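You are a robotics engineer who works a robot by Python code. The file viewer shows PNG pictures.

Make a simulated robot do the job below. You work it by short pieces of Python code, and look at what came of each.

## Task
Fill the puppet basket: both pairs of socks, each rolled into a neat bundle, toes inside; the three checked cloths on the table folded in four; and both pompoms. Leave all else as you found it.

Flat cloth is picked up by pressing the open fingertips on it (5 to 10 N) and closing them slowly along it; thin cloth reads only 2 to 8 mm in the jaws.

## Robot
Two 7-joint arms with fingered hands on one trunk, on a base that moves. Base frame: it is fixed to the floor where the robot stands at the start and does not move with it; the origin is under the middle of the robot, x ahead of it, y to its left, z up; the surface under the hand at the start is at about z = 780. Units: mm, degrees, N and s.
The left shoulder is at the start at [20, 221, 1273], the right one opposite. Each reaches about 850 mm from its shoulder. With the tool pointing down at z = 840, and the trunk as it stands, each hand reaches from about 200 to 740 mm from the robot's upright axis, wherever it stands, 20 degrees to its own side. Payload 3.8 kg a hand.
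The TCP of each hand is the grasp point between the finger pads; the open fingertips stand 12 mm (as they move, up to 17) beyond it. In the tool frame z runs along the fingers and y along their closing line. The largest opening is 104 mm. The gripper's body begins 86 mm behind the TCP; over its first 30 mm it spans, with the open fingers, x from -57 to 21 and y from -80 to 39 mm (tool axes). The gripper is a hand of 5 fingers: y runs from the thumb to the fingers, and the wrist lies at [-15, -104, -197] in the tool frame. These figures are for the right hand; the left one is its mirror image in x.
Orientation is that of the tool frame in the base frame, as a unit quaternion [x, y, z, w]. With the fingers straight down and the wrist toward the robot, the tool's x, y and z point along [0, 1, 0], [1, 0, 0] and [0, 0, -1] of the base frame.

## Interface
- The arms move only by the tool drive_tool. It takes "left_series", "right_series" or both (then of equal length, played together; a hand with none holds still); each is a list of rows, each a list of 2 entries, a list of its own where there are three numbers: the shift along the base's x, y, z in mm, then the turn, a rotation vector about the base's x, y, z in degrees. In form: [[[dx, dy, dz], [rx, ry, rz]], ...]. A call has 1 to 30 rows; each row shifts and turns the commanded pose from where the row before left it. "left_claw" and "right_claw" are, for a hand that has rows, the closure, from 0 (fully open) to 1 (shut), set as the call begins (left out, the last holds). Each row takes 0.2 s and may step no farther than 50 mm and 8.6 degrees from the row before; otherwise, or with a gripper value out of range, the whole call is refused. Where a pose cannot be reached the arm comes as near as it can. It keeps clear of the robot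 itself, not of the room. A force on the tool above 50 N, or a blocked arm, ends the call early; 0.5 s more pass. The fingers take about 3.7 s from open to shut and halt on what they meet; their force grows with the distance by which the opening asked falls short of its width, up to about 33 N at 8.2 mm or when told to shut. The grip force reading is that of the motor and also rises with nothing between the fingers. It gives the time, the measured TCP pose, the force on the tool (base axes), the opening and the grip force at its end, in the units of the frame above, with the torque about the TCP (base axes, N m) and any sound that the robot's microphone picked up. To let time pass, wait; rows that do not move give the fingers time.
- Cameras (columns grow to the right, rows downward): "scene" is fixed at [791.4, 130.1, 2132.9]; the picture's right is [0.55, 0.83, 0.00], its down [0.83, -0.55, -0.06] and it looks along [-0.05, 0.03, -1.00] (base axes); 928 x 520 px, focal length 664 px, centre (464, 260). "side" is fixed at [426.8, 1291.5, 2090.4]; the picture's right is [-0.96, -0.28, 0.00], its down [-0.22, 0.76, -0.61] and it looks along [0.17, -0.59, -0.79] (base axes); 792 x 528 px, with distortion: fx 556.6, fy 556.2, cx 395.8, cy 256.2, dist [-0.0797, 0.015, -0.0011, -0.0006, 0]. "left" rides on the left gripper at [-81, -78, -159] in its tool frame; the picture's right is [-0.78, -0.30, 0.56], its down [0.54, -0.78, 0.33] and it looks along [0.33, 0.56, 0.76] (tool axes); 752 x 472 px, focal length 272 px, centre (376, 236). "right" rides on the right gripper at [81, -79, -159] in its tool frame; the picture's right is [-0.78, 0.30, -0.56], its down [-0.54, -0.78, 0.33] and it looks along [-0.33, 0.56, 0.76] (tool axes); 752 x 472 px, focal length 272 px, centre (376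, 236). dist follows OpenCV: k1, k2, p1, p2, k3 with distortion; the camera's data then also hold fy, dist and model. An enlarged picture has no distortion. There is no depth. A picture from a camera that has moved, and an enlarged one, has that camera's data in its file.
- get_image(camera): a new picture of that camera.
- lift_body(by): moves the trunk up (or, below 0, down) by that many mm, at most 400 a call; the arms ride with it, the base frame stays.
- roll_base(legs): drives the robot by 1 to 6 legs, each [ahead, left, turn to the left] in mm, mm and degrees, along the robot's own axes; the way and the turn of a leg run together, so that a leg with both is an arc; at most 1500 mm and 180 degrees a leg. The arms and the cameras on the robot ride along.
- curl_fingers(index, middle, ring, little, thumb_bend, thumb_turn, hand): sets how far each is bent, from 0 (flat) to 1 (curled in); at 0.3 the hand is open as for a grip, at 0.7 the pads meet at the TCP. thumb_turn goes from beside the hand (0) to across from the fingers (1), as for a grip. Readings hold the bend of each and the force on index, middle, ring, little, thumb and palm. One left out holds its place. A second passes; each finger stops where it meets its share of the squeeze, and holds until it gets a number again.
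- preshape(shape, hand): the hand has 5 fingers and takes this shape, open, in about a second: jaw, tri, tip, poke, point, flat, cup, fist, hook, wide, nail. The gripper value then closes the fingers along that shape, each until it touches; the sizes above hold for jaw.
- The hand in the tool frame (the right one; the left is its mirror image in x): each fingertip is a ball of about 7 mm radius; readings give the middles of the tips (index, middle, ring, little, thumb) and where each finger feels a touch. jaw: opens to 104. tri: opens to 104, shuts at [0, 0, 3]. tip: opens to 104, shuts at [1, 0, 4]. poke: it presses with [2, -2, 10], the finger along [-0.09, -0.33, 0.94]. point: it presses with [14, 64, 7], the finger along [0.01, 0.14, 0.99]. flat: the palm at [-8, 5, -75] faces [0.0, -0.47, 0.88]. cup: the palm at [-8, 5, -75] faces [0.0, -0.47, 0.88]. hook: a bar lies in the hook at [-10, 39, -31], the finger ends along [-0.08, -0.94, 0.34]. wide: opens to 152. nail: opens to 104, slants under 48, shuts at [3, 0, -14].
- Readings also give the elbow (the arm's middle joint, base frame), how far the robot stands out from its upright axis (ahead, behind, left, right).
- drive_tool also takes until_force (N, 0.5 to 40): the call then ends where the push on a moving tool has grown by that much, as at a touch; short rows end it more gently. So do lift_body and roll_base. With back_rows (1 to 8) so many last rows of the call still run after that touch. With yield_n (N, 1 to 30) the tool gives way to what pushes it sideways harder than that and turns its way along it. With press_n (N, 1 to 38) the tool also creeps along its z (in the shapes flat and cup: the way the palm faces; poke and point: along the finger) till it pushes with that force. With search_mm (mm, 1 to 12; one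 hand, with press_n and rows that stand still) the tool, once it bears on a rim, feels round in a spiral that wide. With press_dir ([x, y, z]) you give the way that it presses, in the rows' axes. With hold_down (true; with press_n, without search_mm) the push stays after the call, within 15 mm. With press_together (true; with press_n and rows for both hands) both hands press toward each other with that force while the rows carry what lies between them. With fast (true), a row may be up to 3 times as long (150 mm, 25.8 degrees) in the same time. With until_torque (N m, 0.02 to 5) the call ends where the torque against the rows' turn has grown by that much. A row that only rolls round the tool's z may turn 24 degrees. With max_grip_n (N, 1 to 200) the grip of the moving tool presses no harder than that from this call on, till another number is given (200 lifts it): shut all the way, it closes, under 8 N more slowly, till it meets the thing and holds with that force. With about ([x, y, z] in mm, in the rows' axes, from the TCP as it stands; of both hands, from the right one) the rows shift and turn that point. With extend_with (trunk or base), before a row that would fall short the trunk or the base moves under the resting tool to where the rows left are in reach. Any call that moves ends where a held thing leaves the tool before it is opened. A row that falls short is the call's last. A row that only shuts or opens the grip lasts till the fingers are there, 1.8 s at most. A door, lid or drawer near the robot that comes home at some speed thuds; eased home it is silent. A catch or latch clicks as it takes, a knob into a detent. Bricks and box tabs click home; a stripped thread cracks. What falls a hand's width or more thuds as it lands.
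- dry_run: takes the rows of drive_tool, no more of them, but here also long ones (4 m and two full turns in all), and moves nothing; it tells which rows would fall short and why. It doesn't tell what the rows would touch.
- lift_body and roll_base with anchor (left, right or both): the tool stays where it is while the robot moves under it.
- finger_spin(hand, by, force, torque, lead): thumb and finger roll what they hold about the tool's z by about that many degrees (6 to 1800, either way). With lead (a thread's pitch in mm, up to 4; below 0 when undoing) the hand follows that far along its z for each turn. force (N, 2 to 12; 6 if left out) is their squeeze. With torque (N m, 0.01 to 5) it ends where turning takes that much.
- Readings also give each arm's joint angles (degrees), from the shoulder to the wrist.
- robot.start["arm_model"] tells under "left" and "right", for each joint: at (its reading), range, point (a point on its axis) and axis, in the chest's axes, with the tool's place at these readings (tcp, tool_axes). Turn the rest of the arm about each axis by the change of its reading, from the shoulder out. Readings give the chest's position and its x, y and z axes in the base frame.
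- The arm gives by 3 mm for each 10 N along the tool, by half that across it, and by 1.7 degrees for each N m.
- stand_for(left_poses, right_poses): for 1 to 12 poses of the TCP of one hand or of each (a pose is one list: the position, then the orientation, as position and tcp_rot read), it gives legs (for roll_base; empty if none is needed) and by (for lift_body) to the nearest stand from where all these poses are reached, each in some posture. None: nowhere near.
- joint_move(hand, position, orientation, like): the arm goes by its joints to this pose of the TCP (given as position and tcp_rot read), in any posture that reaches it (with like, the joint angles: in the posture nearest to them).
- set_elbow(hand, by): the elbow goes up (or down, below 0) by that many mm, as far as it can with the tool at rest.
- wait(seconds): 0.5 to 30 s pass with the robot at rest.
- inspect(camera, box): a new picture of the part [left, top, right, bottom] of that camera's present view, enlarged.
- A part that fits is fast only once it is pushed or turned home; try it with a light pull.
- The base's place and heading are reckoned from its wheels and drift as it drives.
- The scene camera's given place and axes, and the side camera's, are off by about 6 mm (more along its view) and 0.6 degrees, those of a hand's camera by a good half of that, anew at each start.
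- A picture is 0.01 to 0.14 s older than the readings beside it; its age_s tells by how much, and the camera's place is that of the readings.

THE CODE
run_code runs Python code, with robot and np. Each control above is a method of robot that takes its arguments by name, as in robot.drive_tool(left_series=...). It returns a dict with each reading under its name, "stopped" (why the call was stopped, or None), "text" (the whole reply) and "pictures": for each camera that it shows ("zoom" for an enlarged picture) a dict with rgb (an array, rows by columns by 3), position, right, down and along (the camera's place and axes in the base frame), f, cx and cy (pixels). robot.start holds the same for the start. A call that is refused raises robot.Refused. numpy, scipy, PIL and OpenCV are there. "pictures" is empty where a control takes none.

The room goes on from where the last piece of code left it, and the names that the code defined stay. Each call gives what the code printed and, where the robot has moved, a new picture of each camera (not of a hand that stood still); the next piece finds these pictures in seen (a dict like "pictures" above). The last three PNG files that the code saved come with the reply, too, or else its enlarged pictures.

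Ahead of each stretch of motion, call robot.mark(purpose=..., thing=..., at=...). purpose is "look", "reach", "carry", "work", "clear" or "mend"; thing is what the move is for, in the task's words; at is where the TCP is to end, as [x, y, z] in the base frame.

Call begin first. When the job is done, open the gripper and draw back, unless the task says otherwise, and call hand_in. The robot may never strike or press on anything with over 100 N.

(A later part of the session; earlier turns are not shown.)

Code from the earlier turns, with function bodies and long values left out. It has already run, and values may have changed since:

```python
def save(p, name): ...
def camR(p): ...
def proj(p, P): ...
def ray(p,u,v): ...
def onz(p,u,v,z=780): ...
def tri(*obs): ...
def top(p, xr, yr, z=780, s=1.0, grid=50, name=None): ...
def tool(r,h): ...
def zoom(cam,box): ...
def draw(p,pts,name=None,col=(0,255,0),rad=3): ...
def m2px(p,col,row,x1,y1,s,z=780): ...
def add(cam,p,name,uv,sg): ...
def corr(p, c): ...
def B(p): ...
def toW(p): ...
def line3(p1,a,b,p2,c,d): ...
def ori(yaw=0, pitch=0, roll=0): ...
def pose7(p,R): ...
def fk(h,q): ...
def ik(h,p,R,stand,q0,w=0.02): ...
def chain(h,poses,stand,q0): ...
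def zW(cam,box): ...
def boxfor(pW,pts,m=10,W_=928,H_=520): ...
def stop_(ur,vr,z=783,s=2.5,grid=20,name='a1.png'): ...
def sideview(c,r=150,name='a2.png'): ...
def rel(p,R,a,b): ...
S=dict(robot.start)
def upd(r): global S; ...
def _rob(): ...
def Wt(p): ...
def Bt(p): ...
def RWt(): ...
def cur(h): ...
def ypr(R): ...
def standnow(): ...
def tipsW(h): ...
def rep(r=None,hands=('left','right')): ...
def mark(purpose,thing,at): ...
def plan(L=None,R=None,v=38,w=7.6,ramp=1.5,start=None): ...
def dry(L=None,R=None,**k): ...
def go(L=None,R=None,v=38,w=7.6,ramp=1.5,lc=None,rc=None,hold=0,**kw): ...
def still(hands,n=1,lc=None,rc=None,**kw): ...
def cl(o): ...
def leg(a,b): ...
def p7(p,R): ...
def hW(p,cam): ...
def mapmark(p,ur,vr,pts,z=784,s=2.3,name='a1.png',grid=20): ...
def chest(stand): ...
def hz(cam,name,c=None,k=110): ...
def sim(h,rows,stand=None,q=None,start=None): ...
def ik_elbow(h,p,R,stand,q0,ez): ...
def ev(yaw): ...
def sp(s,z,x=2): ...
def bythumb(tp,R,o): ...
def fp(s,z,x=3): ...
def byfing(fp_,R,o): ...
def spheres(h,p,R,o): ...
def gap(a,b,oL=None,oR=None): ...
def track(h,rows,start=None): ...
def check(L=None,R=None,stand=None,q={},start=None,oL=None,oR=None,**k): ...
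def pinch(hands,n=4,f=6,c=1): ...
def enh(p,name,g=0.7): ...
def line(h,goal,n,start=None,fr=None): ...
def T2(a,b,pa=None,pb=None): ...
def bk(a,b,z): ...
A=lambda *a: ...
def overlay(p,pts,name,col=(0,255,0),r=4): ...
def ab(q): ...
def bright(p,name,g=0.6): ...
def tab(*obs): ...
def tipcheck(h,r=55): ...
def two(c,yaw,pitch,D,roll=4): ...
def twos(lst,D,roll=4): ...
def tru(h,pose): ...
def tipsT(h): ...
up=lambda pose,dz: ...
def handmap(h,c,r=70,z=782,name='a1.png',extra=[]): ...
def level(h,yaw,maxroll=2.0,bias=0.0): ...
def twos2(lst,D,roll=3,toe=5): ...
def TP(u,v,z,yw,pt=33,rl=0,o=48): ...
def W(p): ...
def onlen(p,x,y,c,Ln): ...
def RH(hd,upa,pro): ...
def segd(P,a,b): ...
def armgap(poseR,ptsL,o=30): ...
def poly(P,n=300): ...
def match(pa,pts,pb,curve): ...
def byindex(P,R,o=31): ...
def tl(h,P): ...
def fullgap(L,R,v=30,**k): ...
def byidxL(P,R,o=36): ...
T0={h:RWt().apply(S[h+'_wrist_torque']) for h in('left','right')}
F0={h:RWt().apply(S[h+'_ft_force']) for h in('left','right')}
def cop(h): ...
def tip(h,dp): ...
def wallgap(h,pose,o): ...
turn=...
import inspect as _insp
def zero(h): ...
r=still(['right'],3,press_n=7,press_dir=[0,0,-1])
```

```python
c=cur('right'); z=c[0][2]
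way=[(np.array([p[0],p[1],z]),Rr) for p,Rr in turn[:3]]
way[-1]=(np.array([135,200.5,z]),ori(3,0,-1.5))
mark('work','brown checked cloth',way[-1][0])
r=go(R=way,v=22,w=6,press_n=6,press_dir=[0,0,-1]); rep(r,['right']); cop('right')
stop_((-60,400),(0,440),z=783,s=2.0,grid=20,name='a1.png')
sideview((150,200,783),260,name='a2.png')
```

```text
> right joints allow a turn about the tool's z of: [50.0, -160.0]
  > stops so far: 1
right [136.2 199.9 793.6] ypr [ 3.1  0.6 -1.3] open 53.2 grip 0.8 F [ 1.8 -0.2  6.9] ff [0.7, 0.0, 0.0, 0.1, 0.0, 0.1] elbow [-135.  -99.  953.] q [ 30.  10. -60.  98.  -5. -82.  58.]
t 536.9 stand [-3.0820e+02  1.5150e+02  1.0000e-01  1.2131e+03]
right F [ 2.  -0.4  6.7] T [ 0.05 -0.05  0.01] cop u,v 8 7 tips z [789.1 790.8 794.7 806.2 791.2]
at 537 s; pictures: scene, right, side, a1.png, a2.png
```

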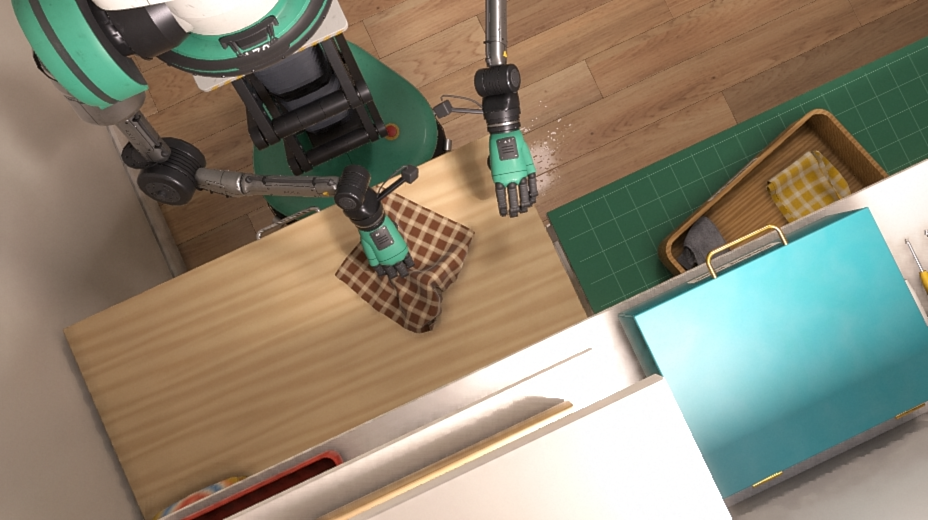

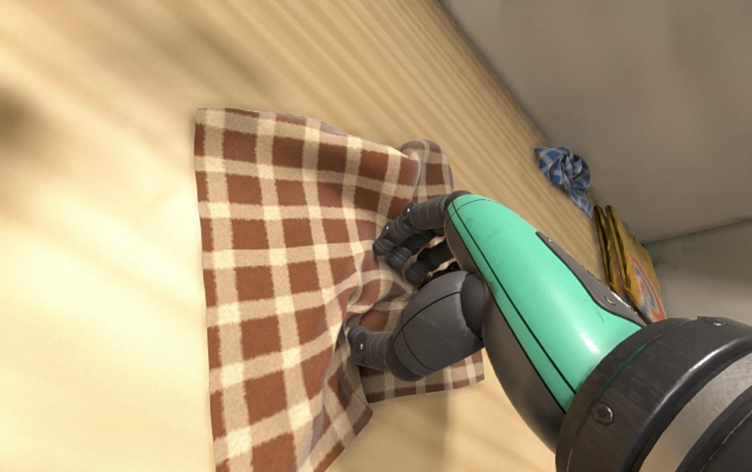

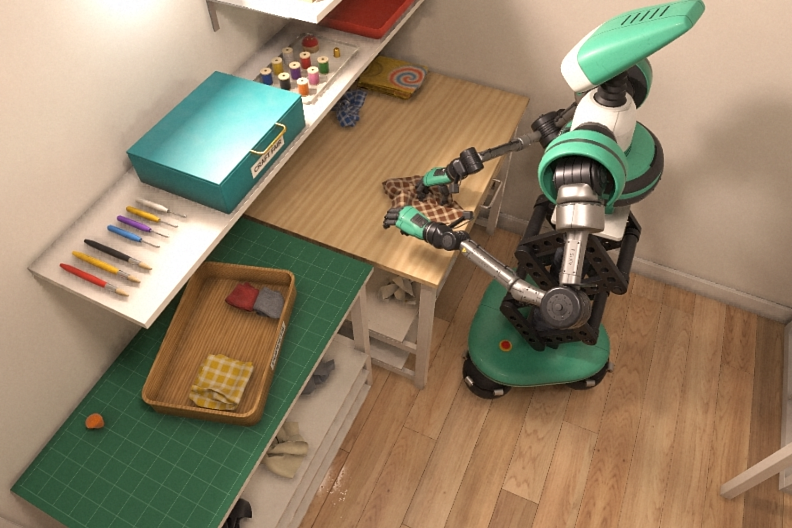

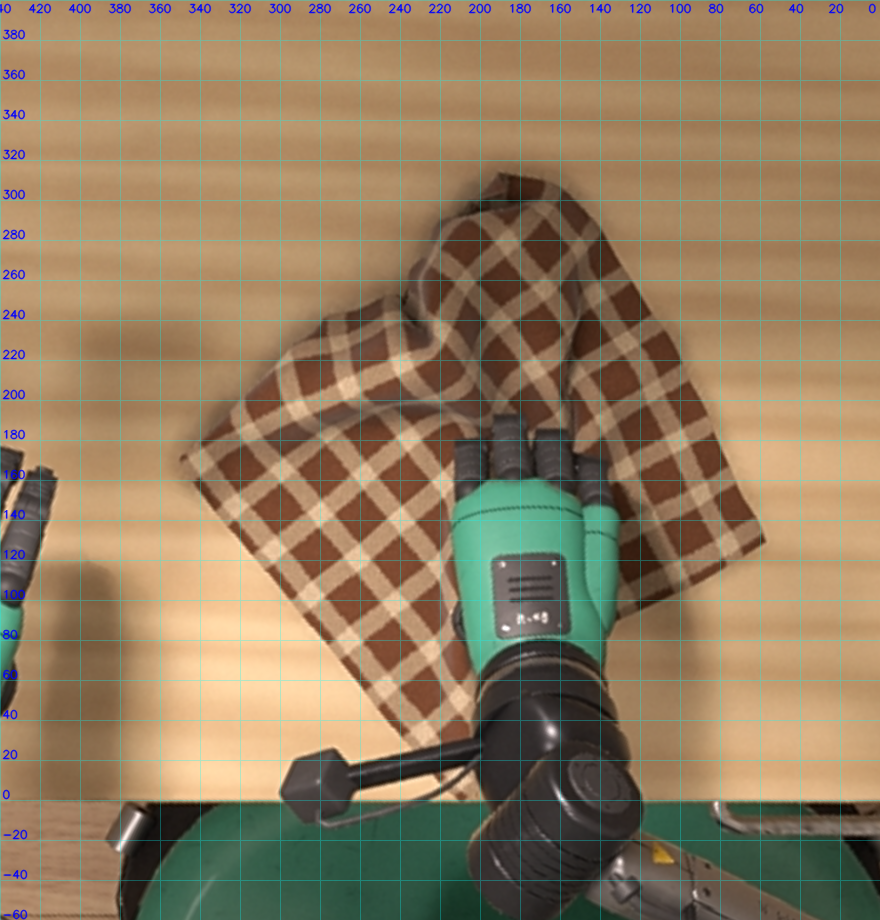

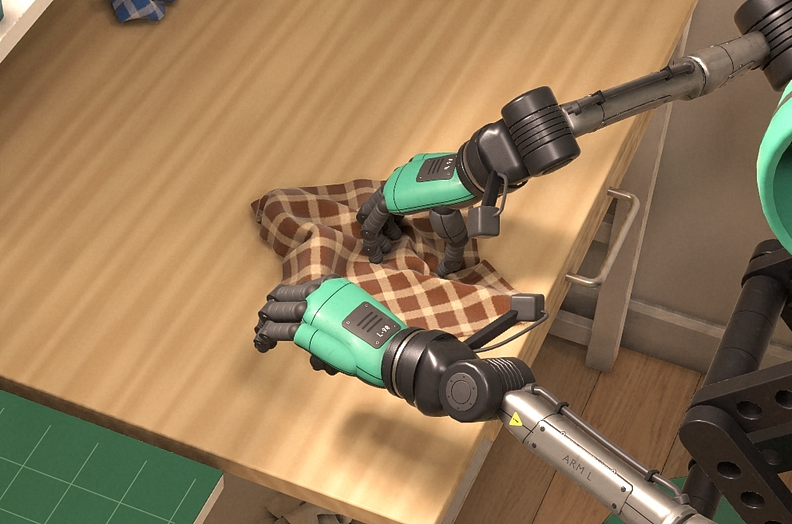

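```python
c=cur('right')
mark('clear','brown checked cloth',[150,130,870])
r=go(R=[(c[0]+[0,0,28],c[1]),(np.array([185,130,868.]),ori(22,20,0))]); rep(r,['right'])
st=standnow()
mark('reach','brown checked cloth',[58,130,868])
r=robot.roll_base(legs=[[-127,0,0]]); upd(r); rep(r)
stop_((-60,400),(0,440),z=783,s=2.0,grid=20,name='a1.png')
sideview((150,200,783),260,name='a2.png')
```

```text
> right joints allow a turn about the tool's z of: [100.0, -230.0]
  > stops so far: 1
right [183.6 129.3 864.9] ypr [21.9 19.4  0.4] open 67.6 grip 0.0 F [-0.3  0.1  0. ] ff [0.0, 0.0, 0.0, 0.1, 0.1, 0.0] elbow [-151. -216.  987.] q [ 29.  34. -54. 114.   4. -55.  46.]
t 538.6 stand [-3.0820e+02  1.5150e+02  1.0000e-01  1.2135e+03]
  > stops so far: 1
left [ 22.7 419.2 890.8] ypr [-14.7  34.9  -0.4] open 27.4 grip 0.1 F [-0.7 -1.2 -1.2] ff [0.1, 0.0, 0.0, 0.0, 0.0, 0.0] elbow [-471.  599. 1040.] q [-26.  51.   4. 125.  12. -16.  35.]
right [ 56.1 128.6 863.9] ypr [21.9 19.3  0.3] open 67.6 grip 0.1 F [-0.3  0.4 -0.6] ff [0.1, 0.0, 0.0, 0.0, 0.1, 0.0] elbow [-279. -216.  987.] q [ 29.  34. -54. 114.   4. -55.  46.]
t 540.5 stand [-4.3920e+02  1.5270e+02  1.0000e-01  1.2134e+03]
at 541 s; pictures: scene, right, left, side, a1.png, a2.png
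```

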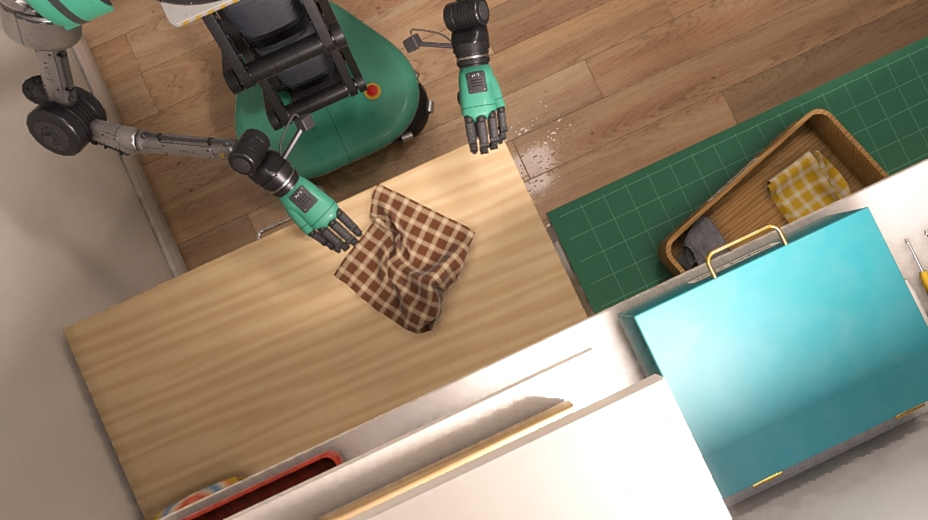

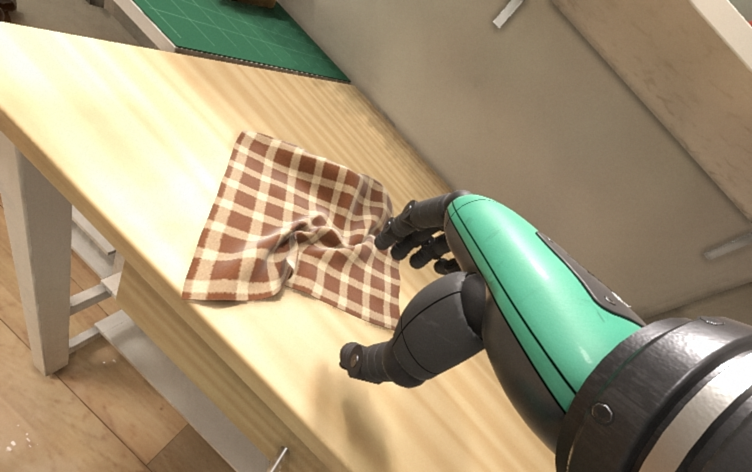

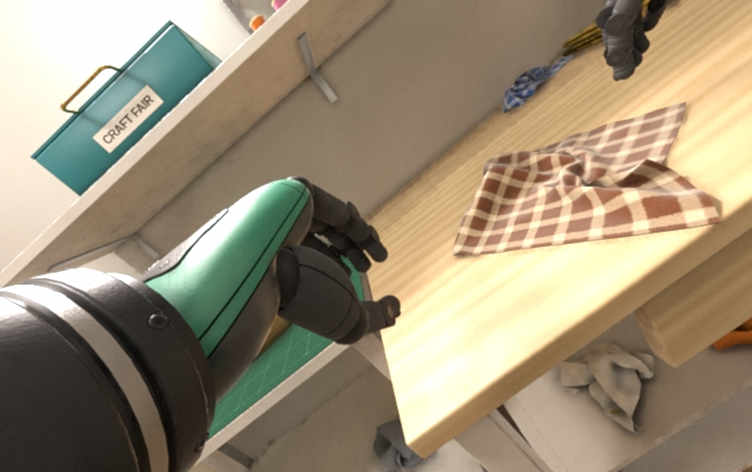

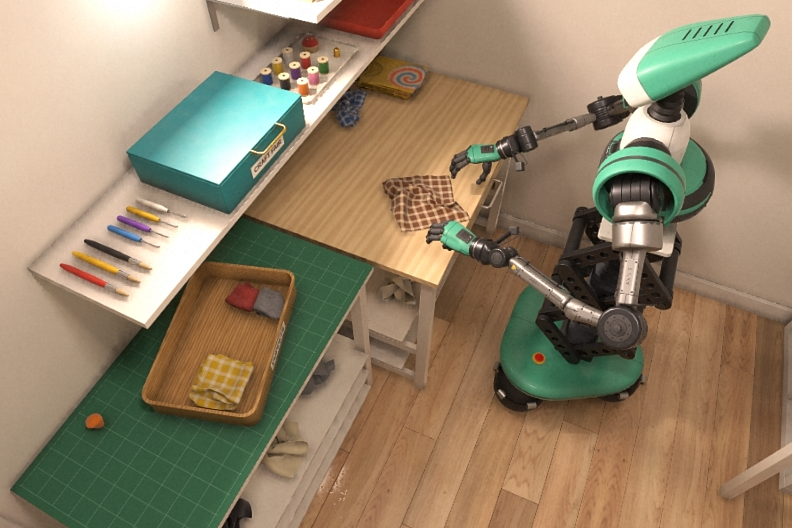

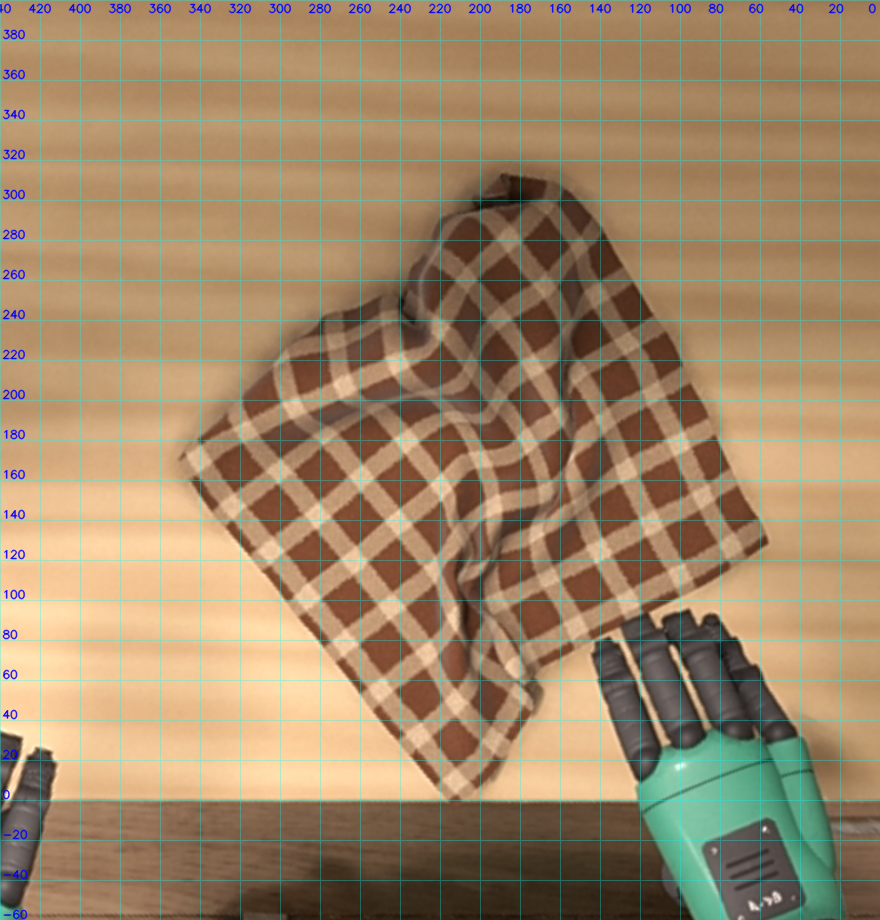

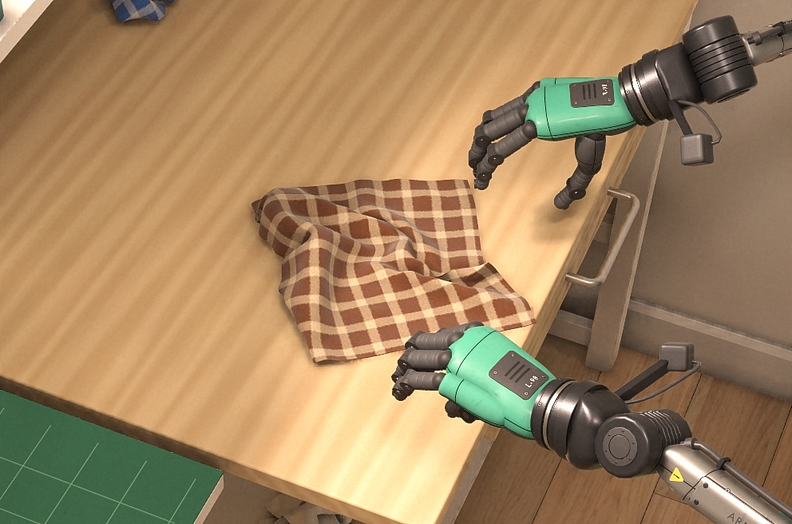

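```python
def TP(h,p,yaw,pitch=35,o=26,roll=0):
    pose=bythumb(np.array(p,float),ori(yaw,pitch,roll),o)
    return tru(h,pose)
print(TP('left',(47.6,224,788),0),TP('right',(154.5,96.6,788),40))
Lw=[TP('left',(35,300,850),-5),TP('left',(47.6,226,815),0),TP('left',(47.6,224,794),0)]
Rw=[TP('right',(110,100,840),34,32),TP('right',(152,96.6,812),40),TP('right',(154.5,96.6,794),40)]
print(check(L=Lw,R=Rw,oL=26,oR=26))
Ls=[TP('left',(45,250,788),-4),TP('left',(30,265,788),-10),TP('left',(17,270,788),-14)]
Rs=[TP('right',(130,51,788),32),TP('right',(70,52,788),22),TP('right',(17,52,788),14)]
print(check(L=Ls,R=Rs,oL=26,oR=26,start={'left':Lw[-1],'right':Rw[-1]}))
tipcheck('right')
```

```text
(array([ 62.6718876 , 224.        , 802.21577308]), Rotation.from_matrix(array([[ 0.        ,  0.81915204,  0.57357644],
                            [ 1.        ,  0.        ,  0.        ],
                            [ 0.        ,  0.57357644, -0.81915204]]))) (array([167.89769488, 110.45281541, 805.08365526]), Rotation.from_matrix(array([[-6.42787610e-01,  6.27506872e-01,  4.39385042e-01],
                            [ 7.66044443e-01,  5.26540785e-01,  3.68687826e-01],
                            [-5.55111512e-17,  5.73576436e-01, -8.19152044e-01]])))
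left 8 rows err 0.0 0.0 elbow v min 334.0 z min 920.0 wrist v min 239.0 z min 910.0 cam z min 893.0   
   q min [-23.  -6. -20. 105. -47. -34.  31.] max [ -9.  48.   1. 126.  10. -20.  39.] end [-10.  -6. -18. 105. -47. -26.  39.]
right 8 rows err 0.0 0.0 elbow v min -232.0 z min 990.0 wrist v min -29.0 z min 913.0 cam z min 896.0   
   q min [ 30.  35. -69.  77.   5. -51.  36.] max [ 47.  39. -53. 113.  18.  -1.  45.] end [ 47.  35. -69.  77.  18.  -1.  36.]
hand gap 66
True
left 6 rows err 0.0 0.0 elbow v min 326.0 z min 921.0 wrist v min 249.0 z min 904.0 cam z min 887.0   
   q min [-12.  -8. -19. 106. -41. -23.  31.] max [-11.  19. -16. 112. -18. -20.  31.] end [-12.  19. -19. 112. -18. -20.  31.]
right 6 rows err 0.0 0.0 elbow v min -231.0 z min 940.0 wrist v min -57.0 z min 907.0 cam z min 890.0   
   q min [ -7.  25. -67.  79. -32. -26.  46.] max [ 44.  38. -28. 112.   6.  -2.  51.] end [ -7.  25. -28. 112. -32. -26.  51.]
hand gap 77
True
at 541 s; pictures: a1.png, a2.png
```

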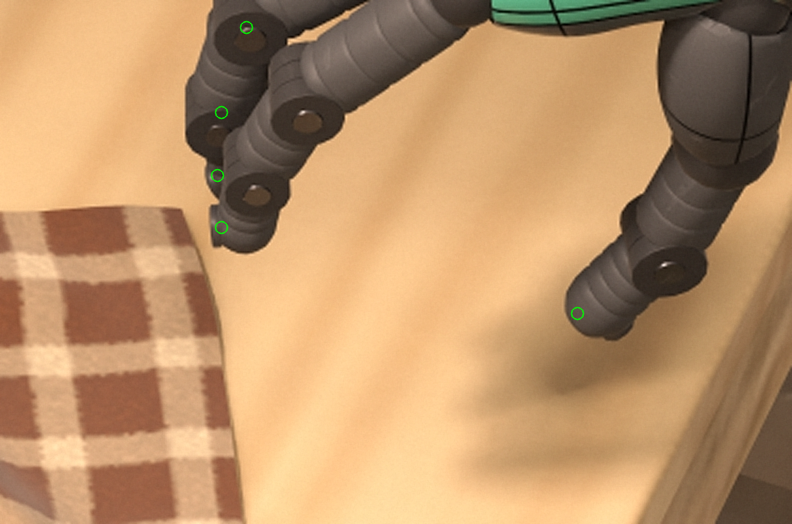

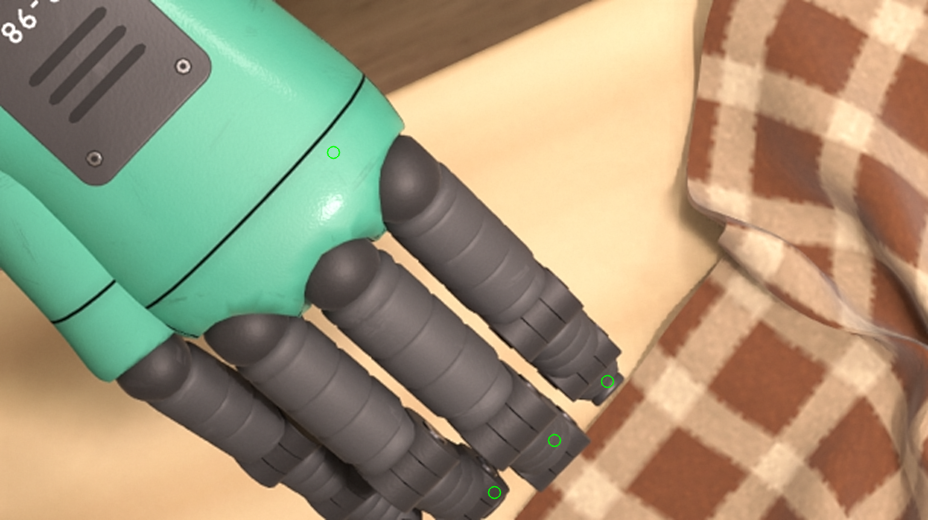

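```python
mark('reach','brown checked cloth',Lw[-1][0])
r=go(L=Lw,R=Rw,lc=cl(26),rc=cl(26)); rep(r)
zero('left'); zero('right')
r=still(['left','right'],5,press_n=4,press_dir=[0,0,-1]); rep(r); cop('left'); cop('right')
print(tipsW('left')[4],tipsT('right')[4])
sideview((100,170,783),160,name='a2.png')
handmap('left',(48,224),70,name='a1.png'); handmap('right',(154,97),70,name='a3.png')
```

```text
> left joints allow a turn about the tool's z of: [100.0, -10.0]
  > right joints allow a turn about the tool's z of: [60.0, -290.0]
  > stops so far: 1
left [ 62.  223.7 808.6] ypr [-0.  34.8  0.1] open 27.4 grip 0.1 F [-1.1 -1.5 -1.4] ff [0.1, 0.0, 0.1, 0.0, 0.0, 0.0] elbow [-420.  405.  920.] q [ -4.   9. -29. 106. -49. -37.  57.]
right [166.8 110.2 811.5] ypr [40.  34.8  0. ] open 24.7 grip 0.0 F [-0.2  0.1 -0.4] ff [0.0, 0.0, 0.0, 0.0, 0.0, 0.0] elbow [-225. -213. 1026.] q [ 46.  35. -69.  78.  21.  -2.  33.]
t 542.6 stand [-4.3910e+02  1.5270e+02  1.0000e-01  1.2139e+03]
  > left joints allow a turn about the tool's z of: [100.0, -10.0]
  > right joints allow a turn about the tool's z of: [60.0, -290.0]
  > stops so far: 1
left [ 61.  223.8 801.3] ypr [-0.1 34.8  0.1] open 26.2 grip 0.0 F [-2.5 -0.7  4. ] ff [0.1, 0.0, 0.1, 0.0, 1.8, 0.0] elbow [-422.  402.  920.] q [ -4.   9. -29. 104. -51. -36.  58.]
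right [166.7 109.6 804. ] ypr [39.9 34.8 -0.1] open 26.2 grip 0.2 F [-0.4  0.1  2.4] ff [0.0, 0.1, 0.0, 0.1, 0.1, 0.0] elbow [-224. -210. 1023.] q [ 45.  34. -69.  76.  20.  -1.  33.]
t 544.2 stand [-4.3910e+02  1.5270e+02  1.0000e-01  1.2136e+03]
left F [-1.4  0.8  5.4] T [-0.02  0.12 -0.04] cop u,v -22 -3 tips z [809.6 808.8 812.8 824.3 789. ]
right F [-0.2  0.1  2.8] T [-0.07  0.04 -0.03] cop u,v -14 -24 tips z [812.7 812.2 815.6 826.8 791.6]
[ 47.45517146 223.50288843 789.00901159] [153.79065555  96.24156942 788.73251194]
at 544 s; pictures: scene, right, left, side, a2.png, a1.png, a3.png
```

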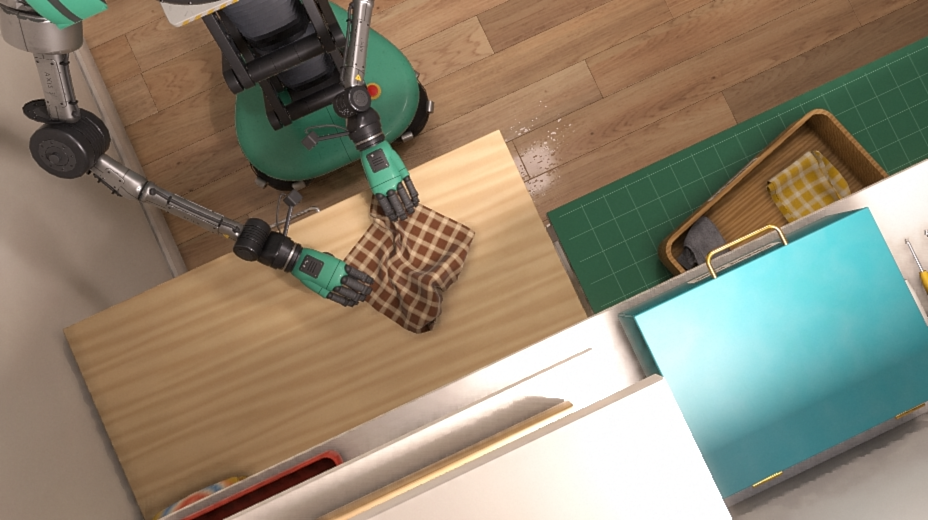

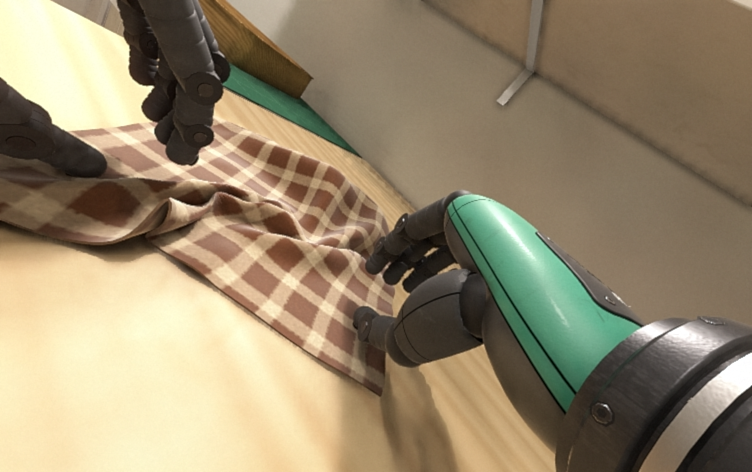

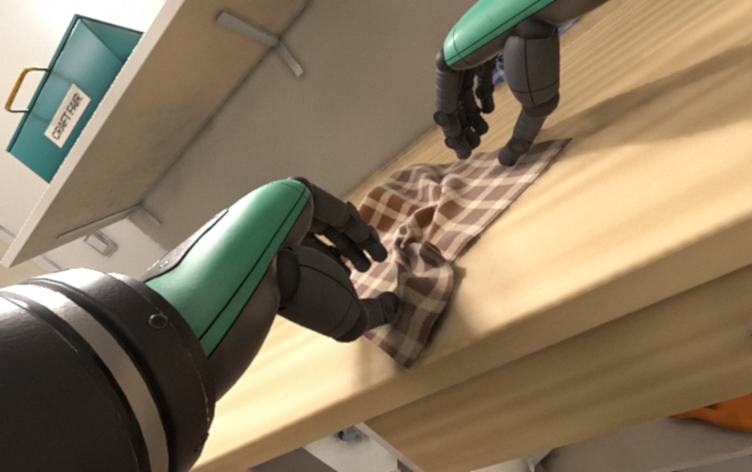

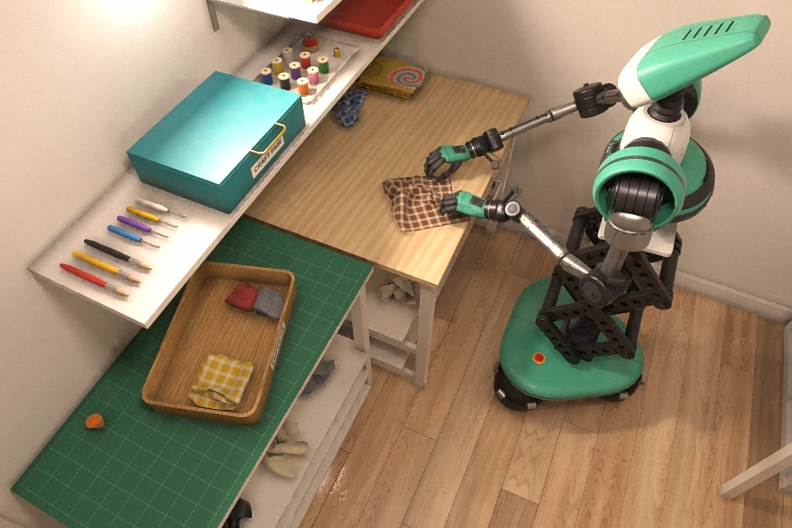

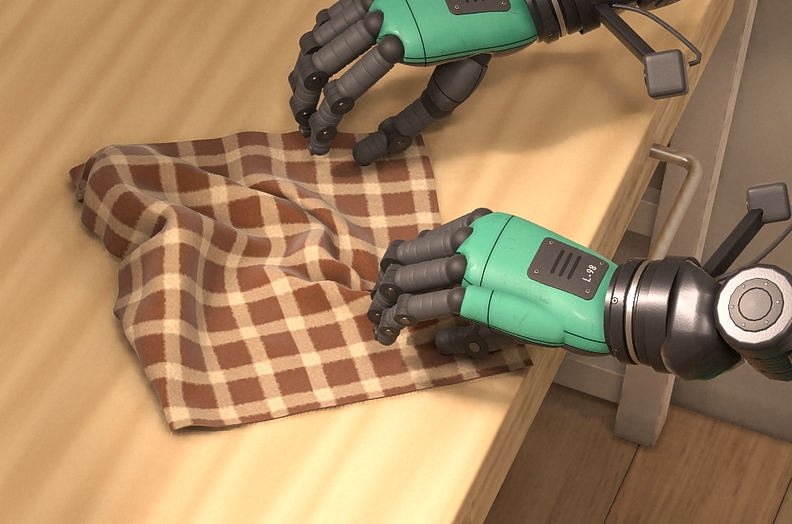

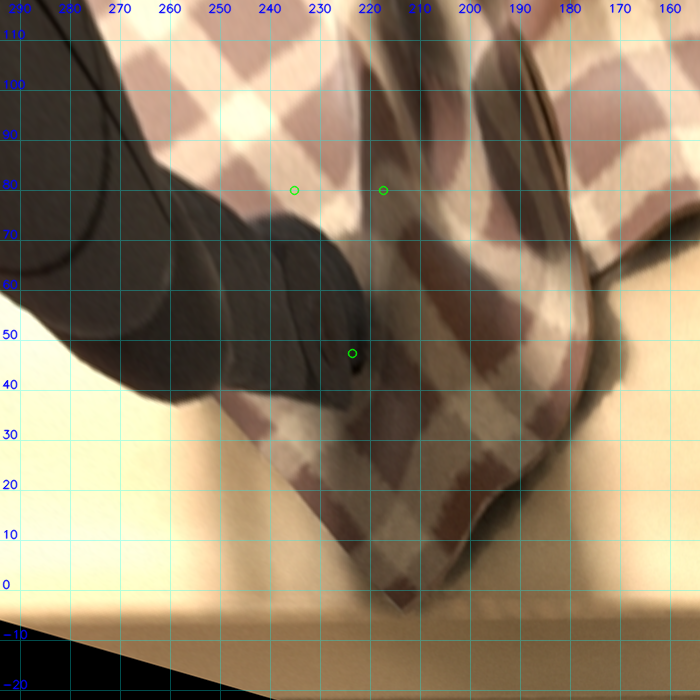

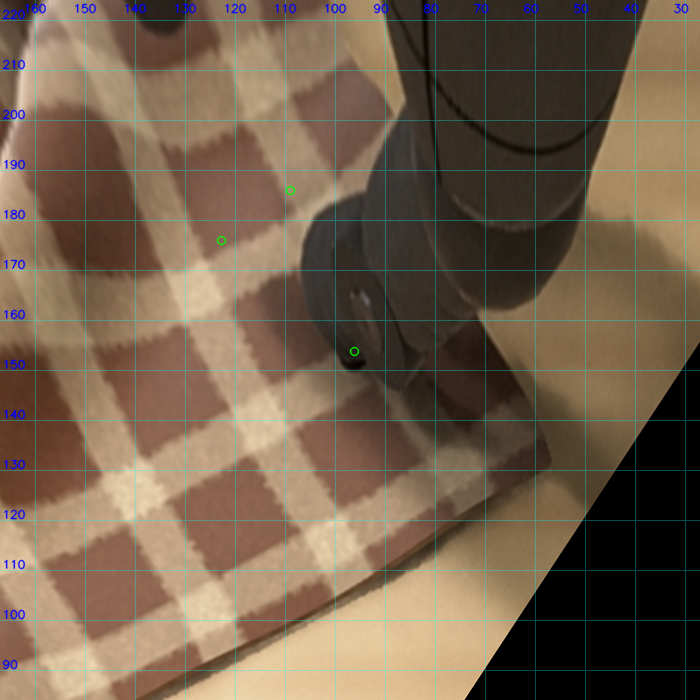

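```python
zl=cur('left')[0][2]; zr=cur('right')[0][2]
def atz(pose,z): 
    p=pose[0].copy(); p[2]=z; return (p,pose[1])
Ls=[atz(TP('left',(46,250,788),-4),zl),atz(TP('left',(32,265,788),-10),zl),atz(TP('left',(19,270,788),-14),zl)]
Rs=[atz(TP('right',(130,52,788),32),zr),atz(TP('right',(70,52,788),22),zr),atz(TP('right',(19,51,788),14),zr)]
mark('work','brown checked cloth',Rs[-1][0])
r=go(L=Ls,R=Rs,v=16,w=5,press_n=4,press_dir=[0,0,-1]); rep(r)
print(tipsW('left')[4],tipsT('right')[4])
stop_((-60,320),(-40,380),z=783,s=2.2,grid=20,name='a1.png')
sideview((80,170,783),190,name='a2.png')
```

```text
> left joints allow a turn about the tool's z of: [300.0, -30.0]
  > right joints allow a turn about the tool's z of: [10.0, -100.0]
  > stops so far: 1
left [ 35.1 266.4 803.6] ypr [-13.9  35.6  -0.2] open 29.3 grip 0.0 F [ 0.5 -1.1  4.4] ff [0.0, 0.0, 0.0, 0.0, 2.3, 0.0] elbow [-432.  501.  949.] q [ -7.  29. -27. 112. -33. -24.  56.]
right [ 38.   58.9 804.9] ypr [14.4 35.5 -0.2] open 27.4 grip 0.0 F [0.7 1.  5.6] ff [0.0, 0.0, 0.1, 0.1, 0.1, 0.0] elbow [-454. -132.  929.] q [-12.  14. -20. 111. -18. -20.  26.]
t 547.1 stand [-4.3910e+02  1.5270e+02  1.0000e-01  1.2135e+03]
[ 19.69311387 271.03822132 788.89812753] [ 17.75030483  53.03269112 787.21764456]
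at 547 s; pictures: scene, right, left, side, a1.png, a2.png
```

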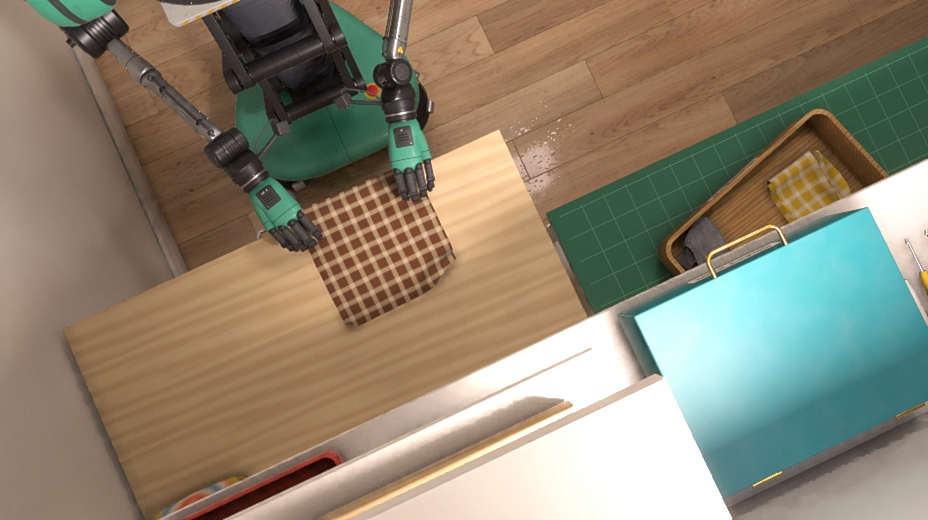

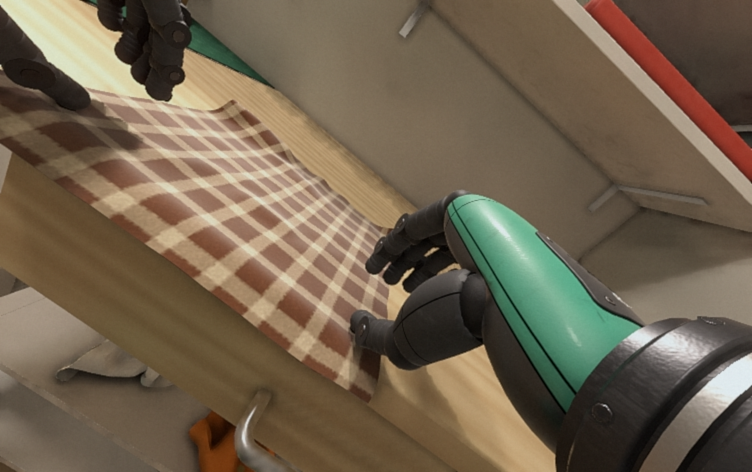

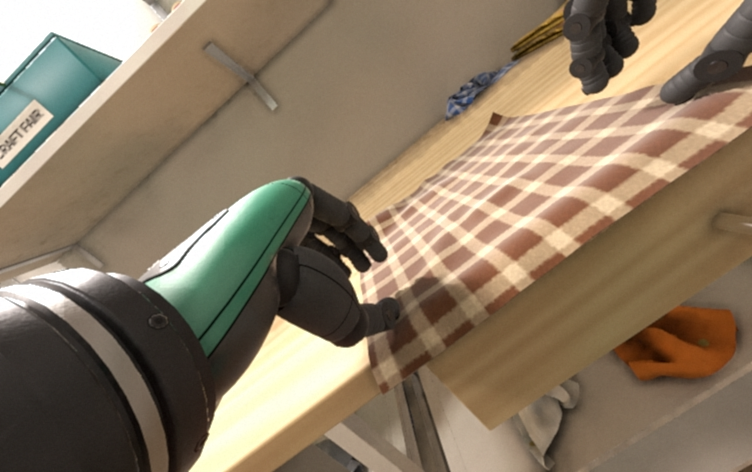

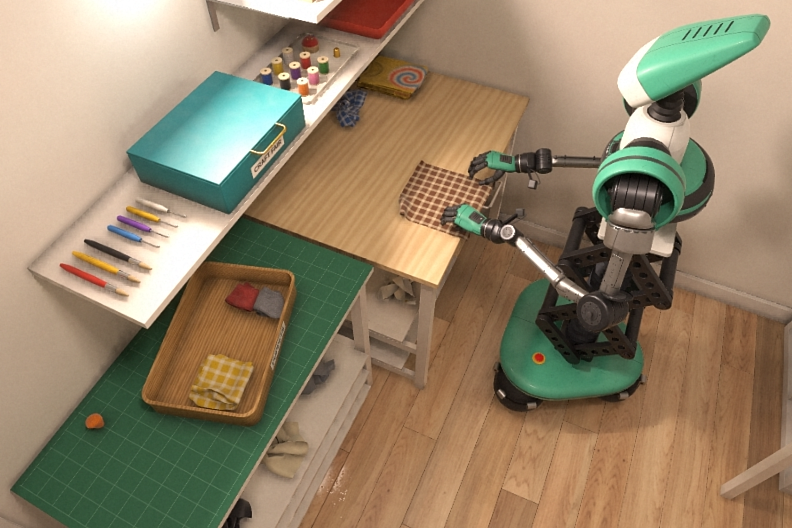

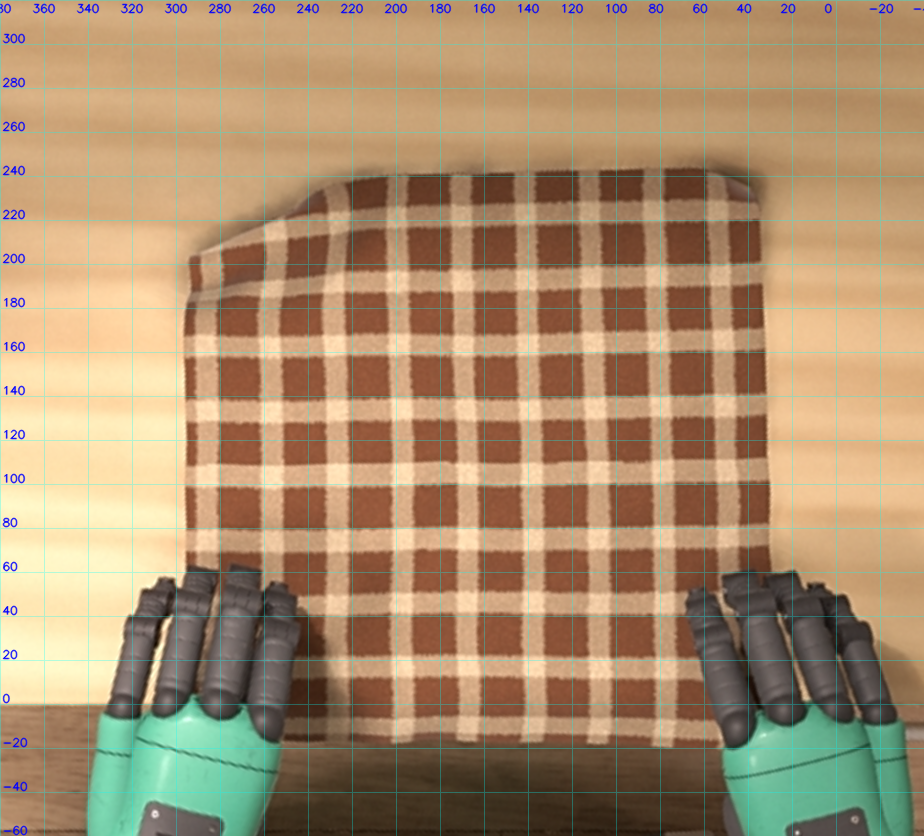

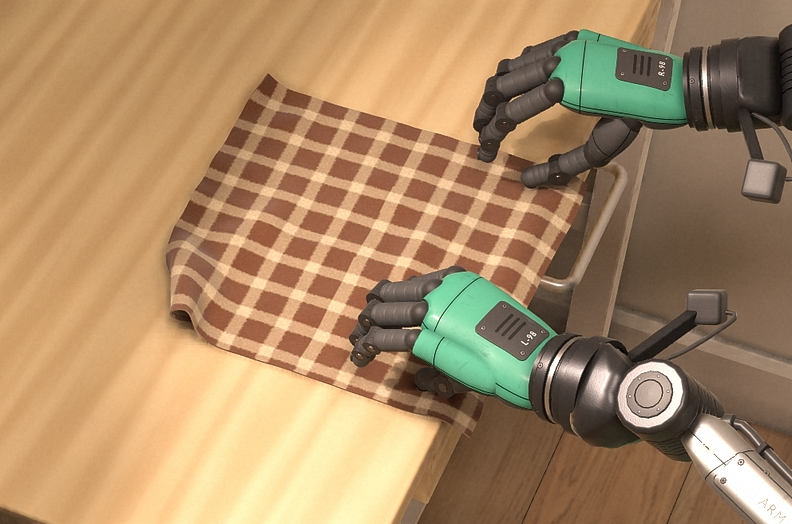

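```python
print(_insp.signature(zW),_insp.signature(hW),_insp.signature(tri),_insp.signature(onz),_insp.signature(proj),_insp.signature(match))
pl=hz('left','a1.png',c=None,k=110); pr=hz('right','a2.png',c=None,k=110)
print(type(pl), pl.keys() if isinstance(pl,dict) else None)
sideview((-15,60,770),70,name='a3.png')
```

```text
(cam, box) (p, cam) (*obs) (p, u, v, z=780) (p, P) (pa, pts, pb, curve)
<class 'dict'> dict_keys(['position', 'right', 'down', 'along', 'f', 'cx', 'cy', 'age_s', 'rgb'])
at 547 s; pictures: a1.png, a2.png, a3.png
```

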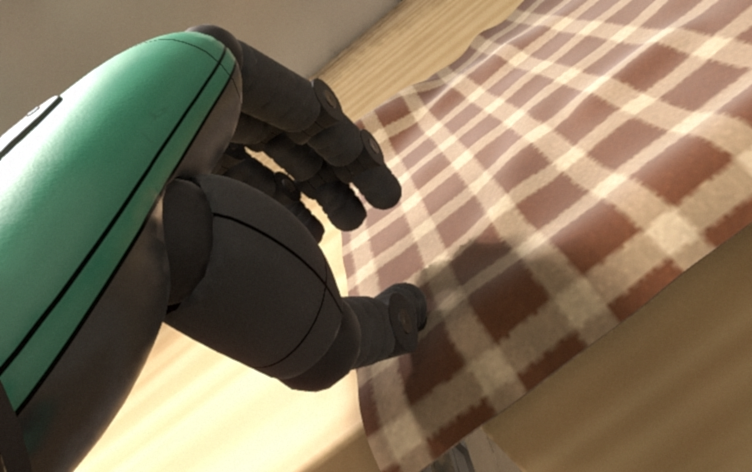

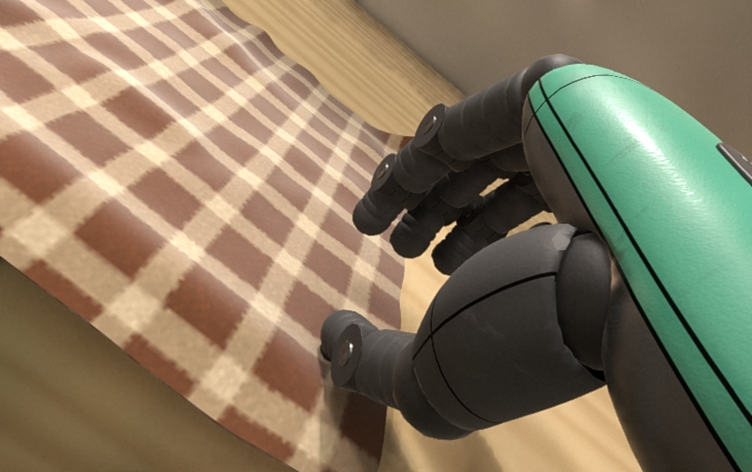

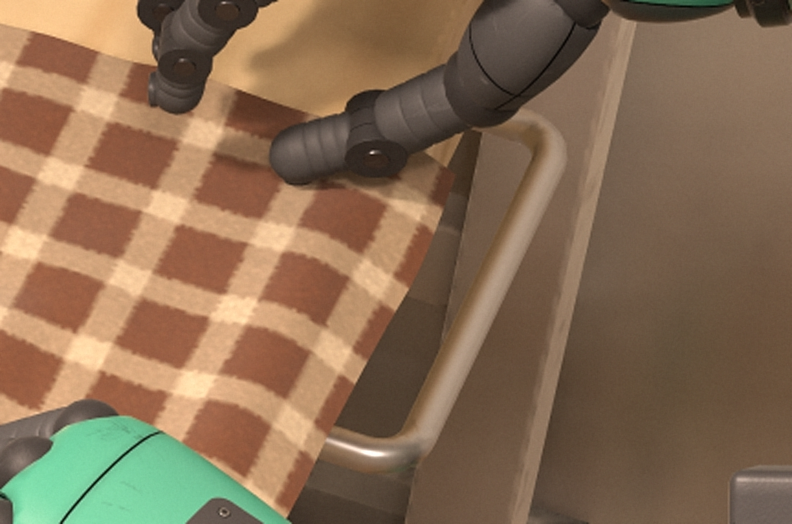

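```python
cL=cur('left'); cR=cur('right')
mark('work','brown checked cloth',cL[0]+[-5,0,0])
r=go(L=[(cL[0]+[-6,0,0],cL[1])],R=[(cR[0]+[-5,0,0],cR[1])],v=6,press_n=4,press_dir=[0,0,-1]); rep(r)
vL,vR=279.,46.
yL,yR=-9,9
Lw=[TP('left',(10,272,806),-13,37,34),TP('left',(-36,277,800),yL,43,50),TP('left',(-44,vL,775),yL,45,50),TP('left',(-34,vL,759),yL,45,50),TP('left',(-12,vL,760),yL,45,50)]
Rw=[TP('right',(10,52,806),13,37,34),TP('right',(-36,48,800),yR,43,50),TP('right',(-44,vR,775),yR,45,50),TP('right',(-34,vR,759),yR,45,50),TP('right',(-12,vR,760),yR,45,50)]
print(check(L=Lw,R=Rw,oL=50,oR=50,v=14))
stop_((-60,320),(-40,380),z=783,s=2.2,grid=20,name='a1.png')
```

```text
> left joints allow a turn about the tool's z of: [300.0, -30.0]
  > right joints allow a turn about the tool's z of: [10.0, -100.0]
  > stops so far: 1
left [ 30.1 266.4 803.3] ypr [-14.   35.5  -0.1] open 25.1 grip 0.0 F [ 0.5 -0.6  3.9] ff [0.0, 0.0, 0.1, 0.0, 2.5, 0.0] elbow [-437.  501.  950.] q [ -8.  29. -27. 112. -33. -24.  56.]
right [ 32.6  58.7 804.9] ypr [14.5 35.4 -0.2] open 27.4 grip 0.1 F [0.8 0.7 4.2] ff [0.1, 0.0, 0.0, 0.0, 0.2, 0.0] elbow [-460. -132.  930.] q [-13.  14. -20. 112. -18. -20.  26.]
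t 548.3 stand [-4.3910e+02  1.5270e+02  1.0000e-01  1.2135e+03]
left 11 rows err 0.0 0.0 elbow v min 410.0 z min 940.0 wrist v min 322.0 z min 850.0 cam z min 841.0   
   q min [-28.   8. -27. 107. -96. -26.  55.] max [ -8.  29. -13. 119. -33.  -8. 105.] end [-19.  17. -20. 107. -93. -15. 101.]
right 11 rows err 0.0 0.0 elbow v min -131.0 z min 930.0 wrist v min -4.0 z min 853.0 cam z min 844.0   
   q min [-30.  -4. -19. 107. -32. -22.  23.] max [-13.  14.  -9. 119. -18.   4.  26.] end [-23.  -3.  -9. 107. -31.   2.  23.]
hand gap 65
True
at 548 s; pictures: scene, right, left, side, a1.png
```

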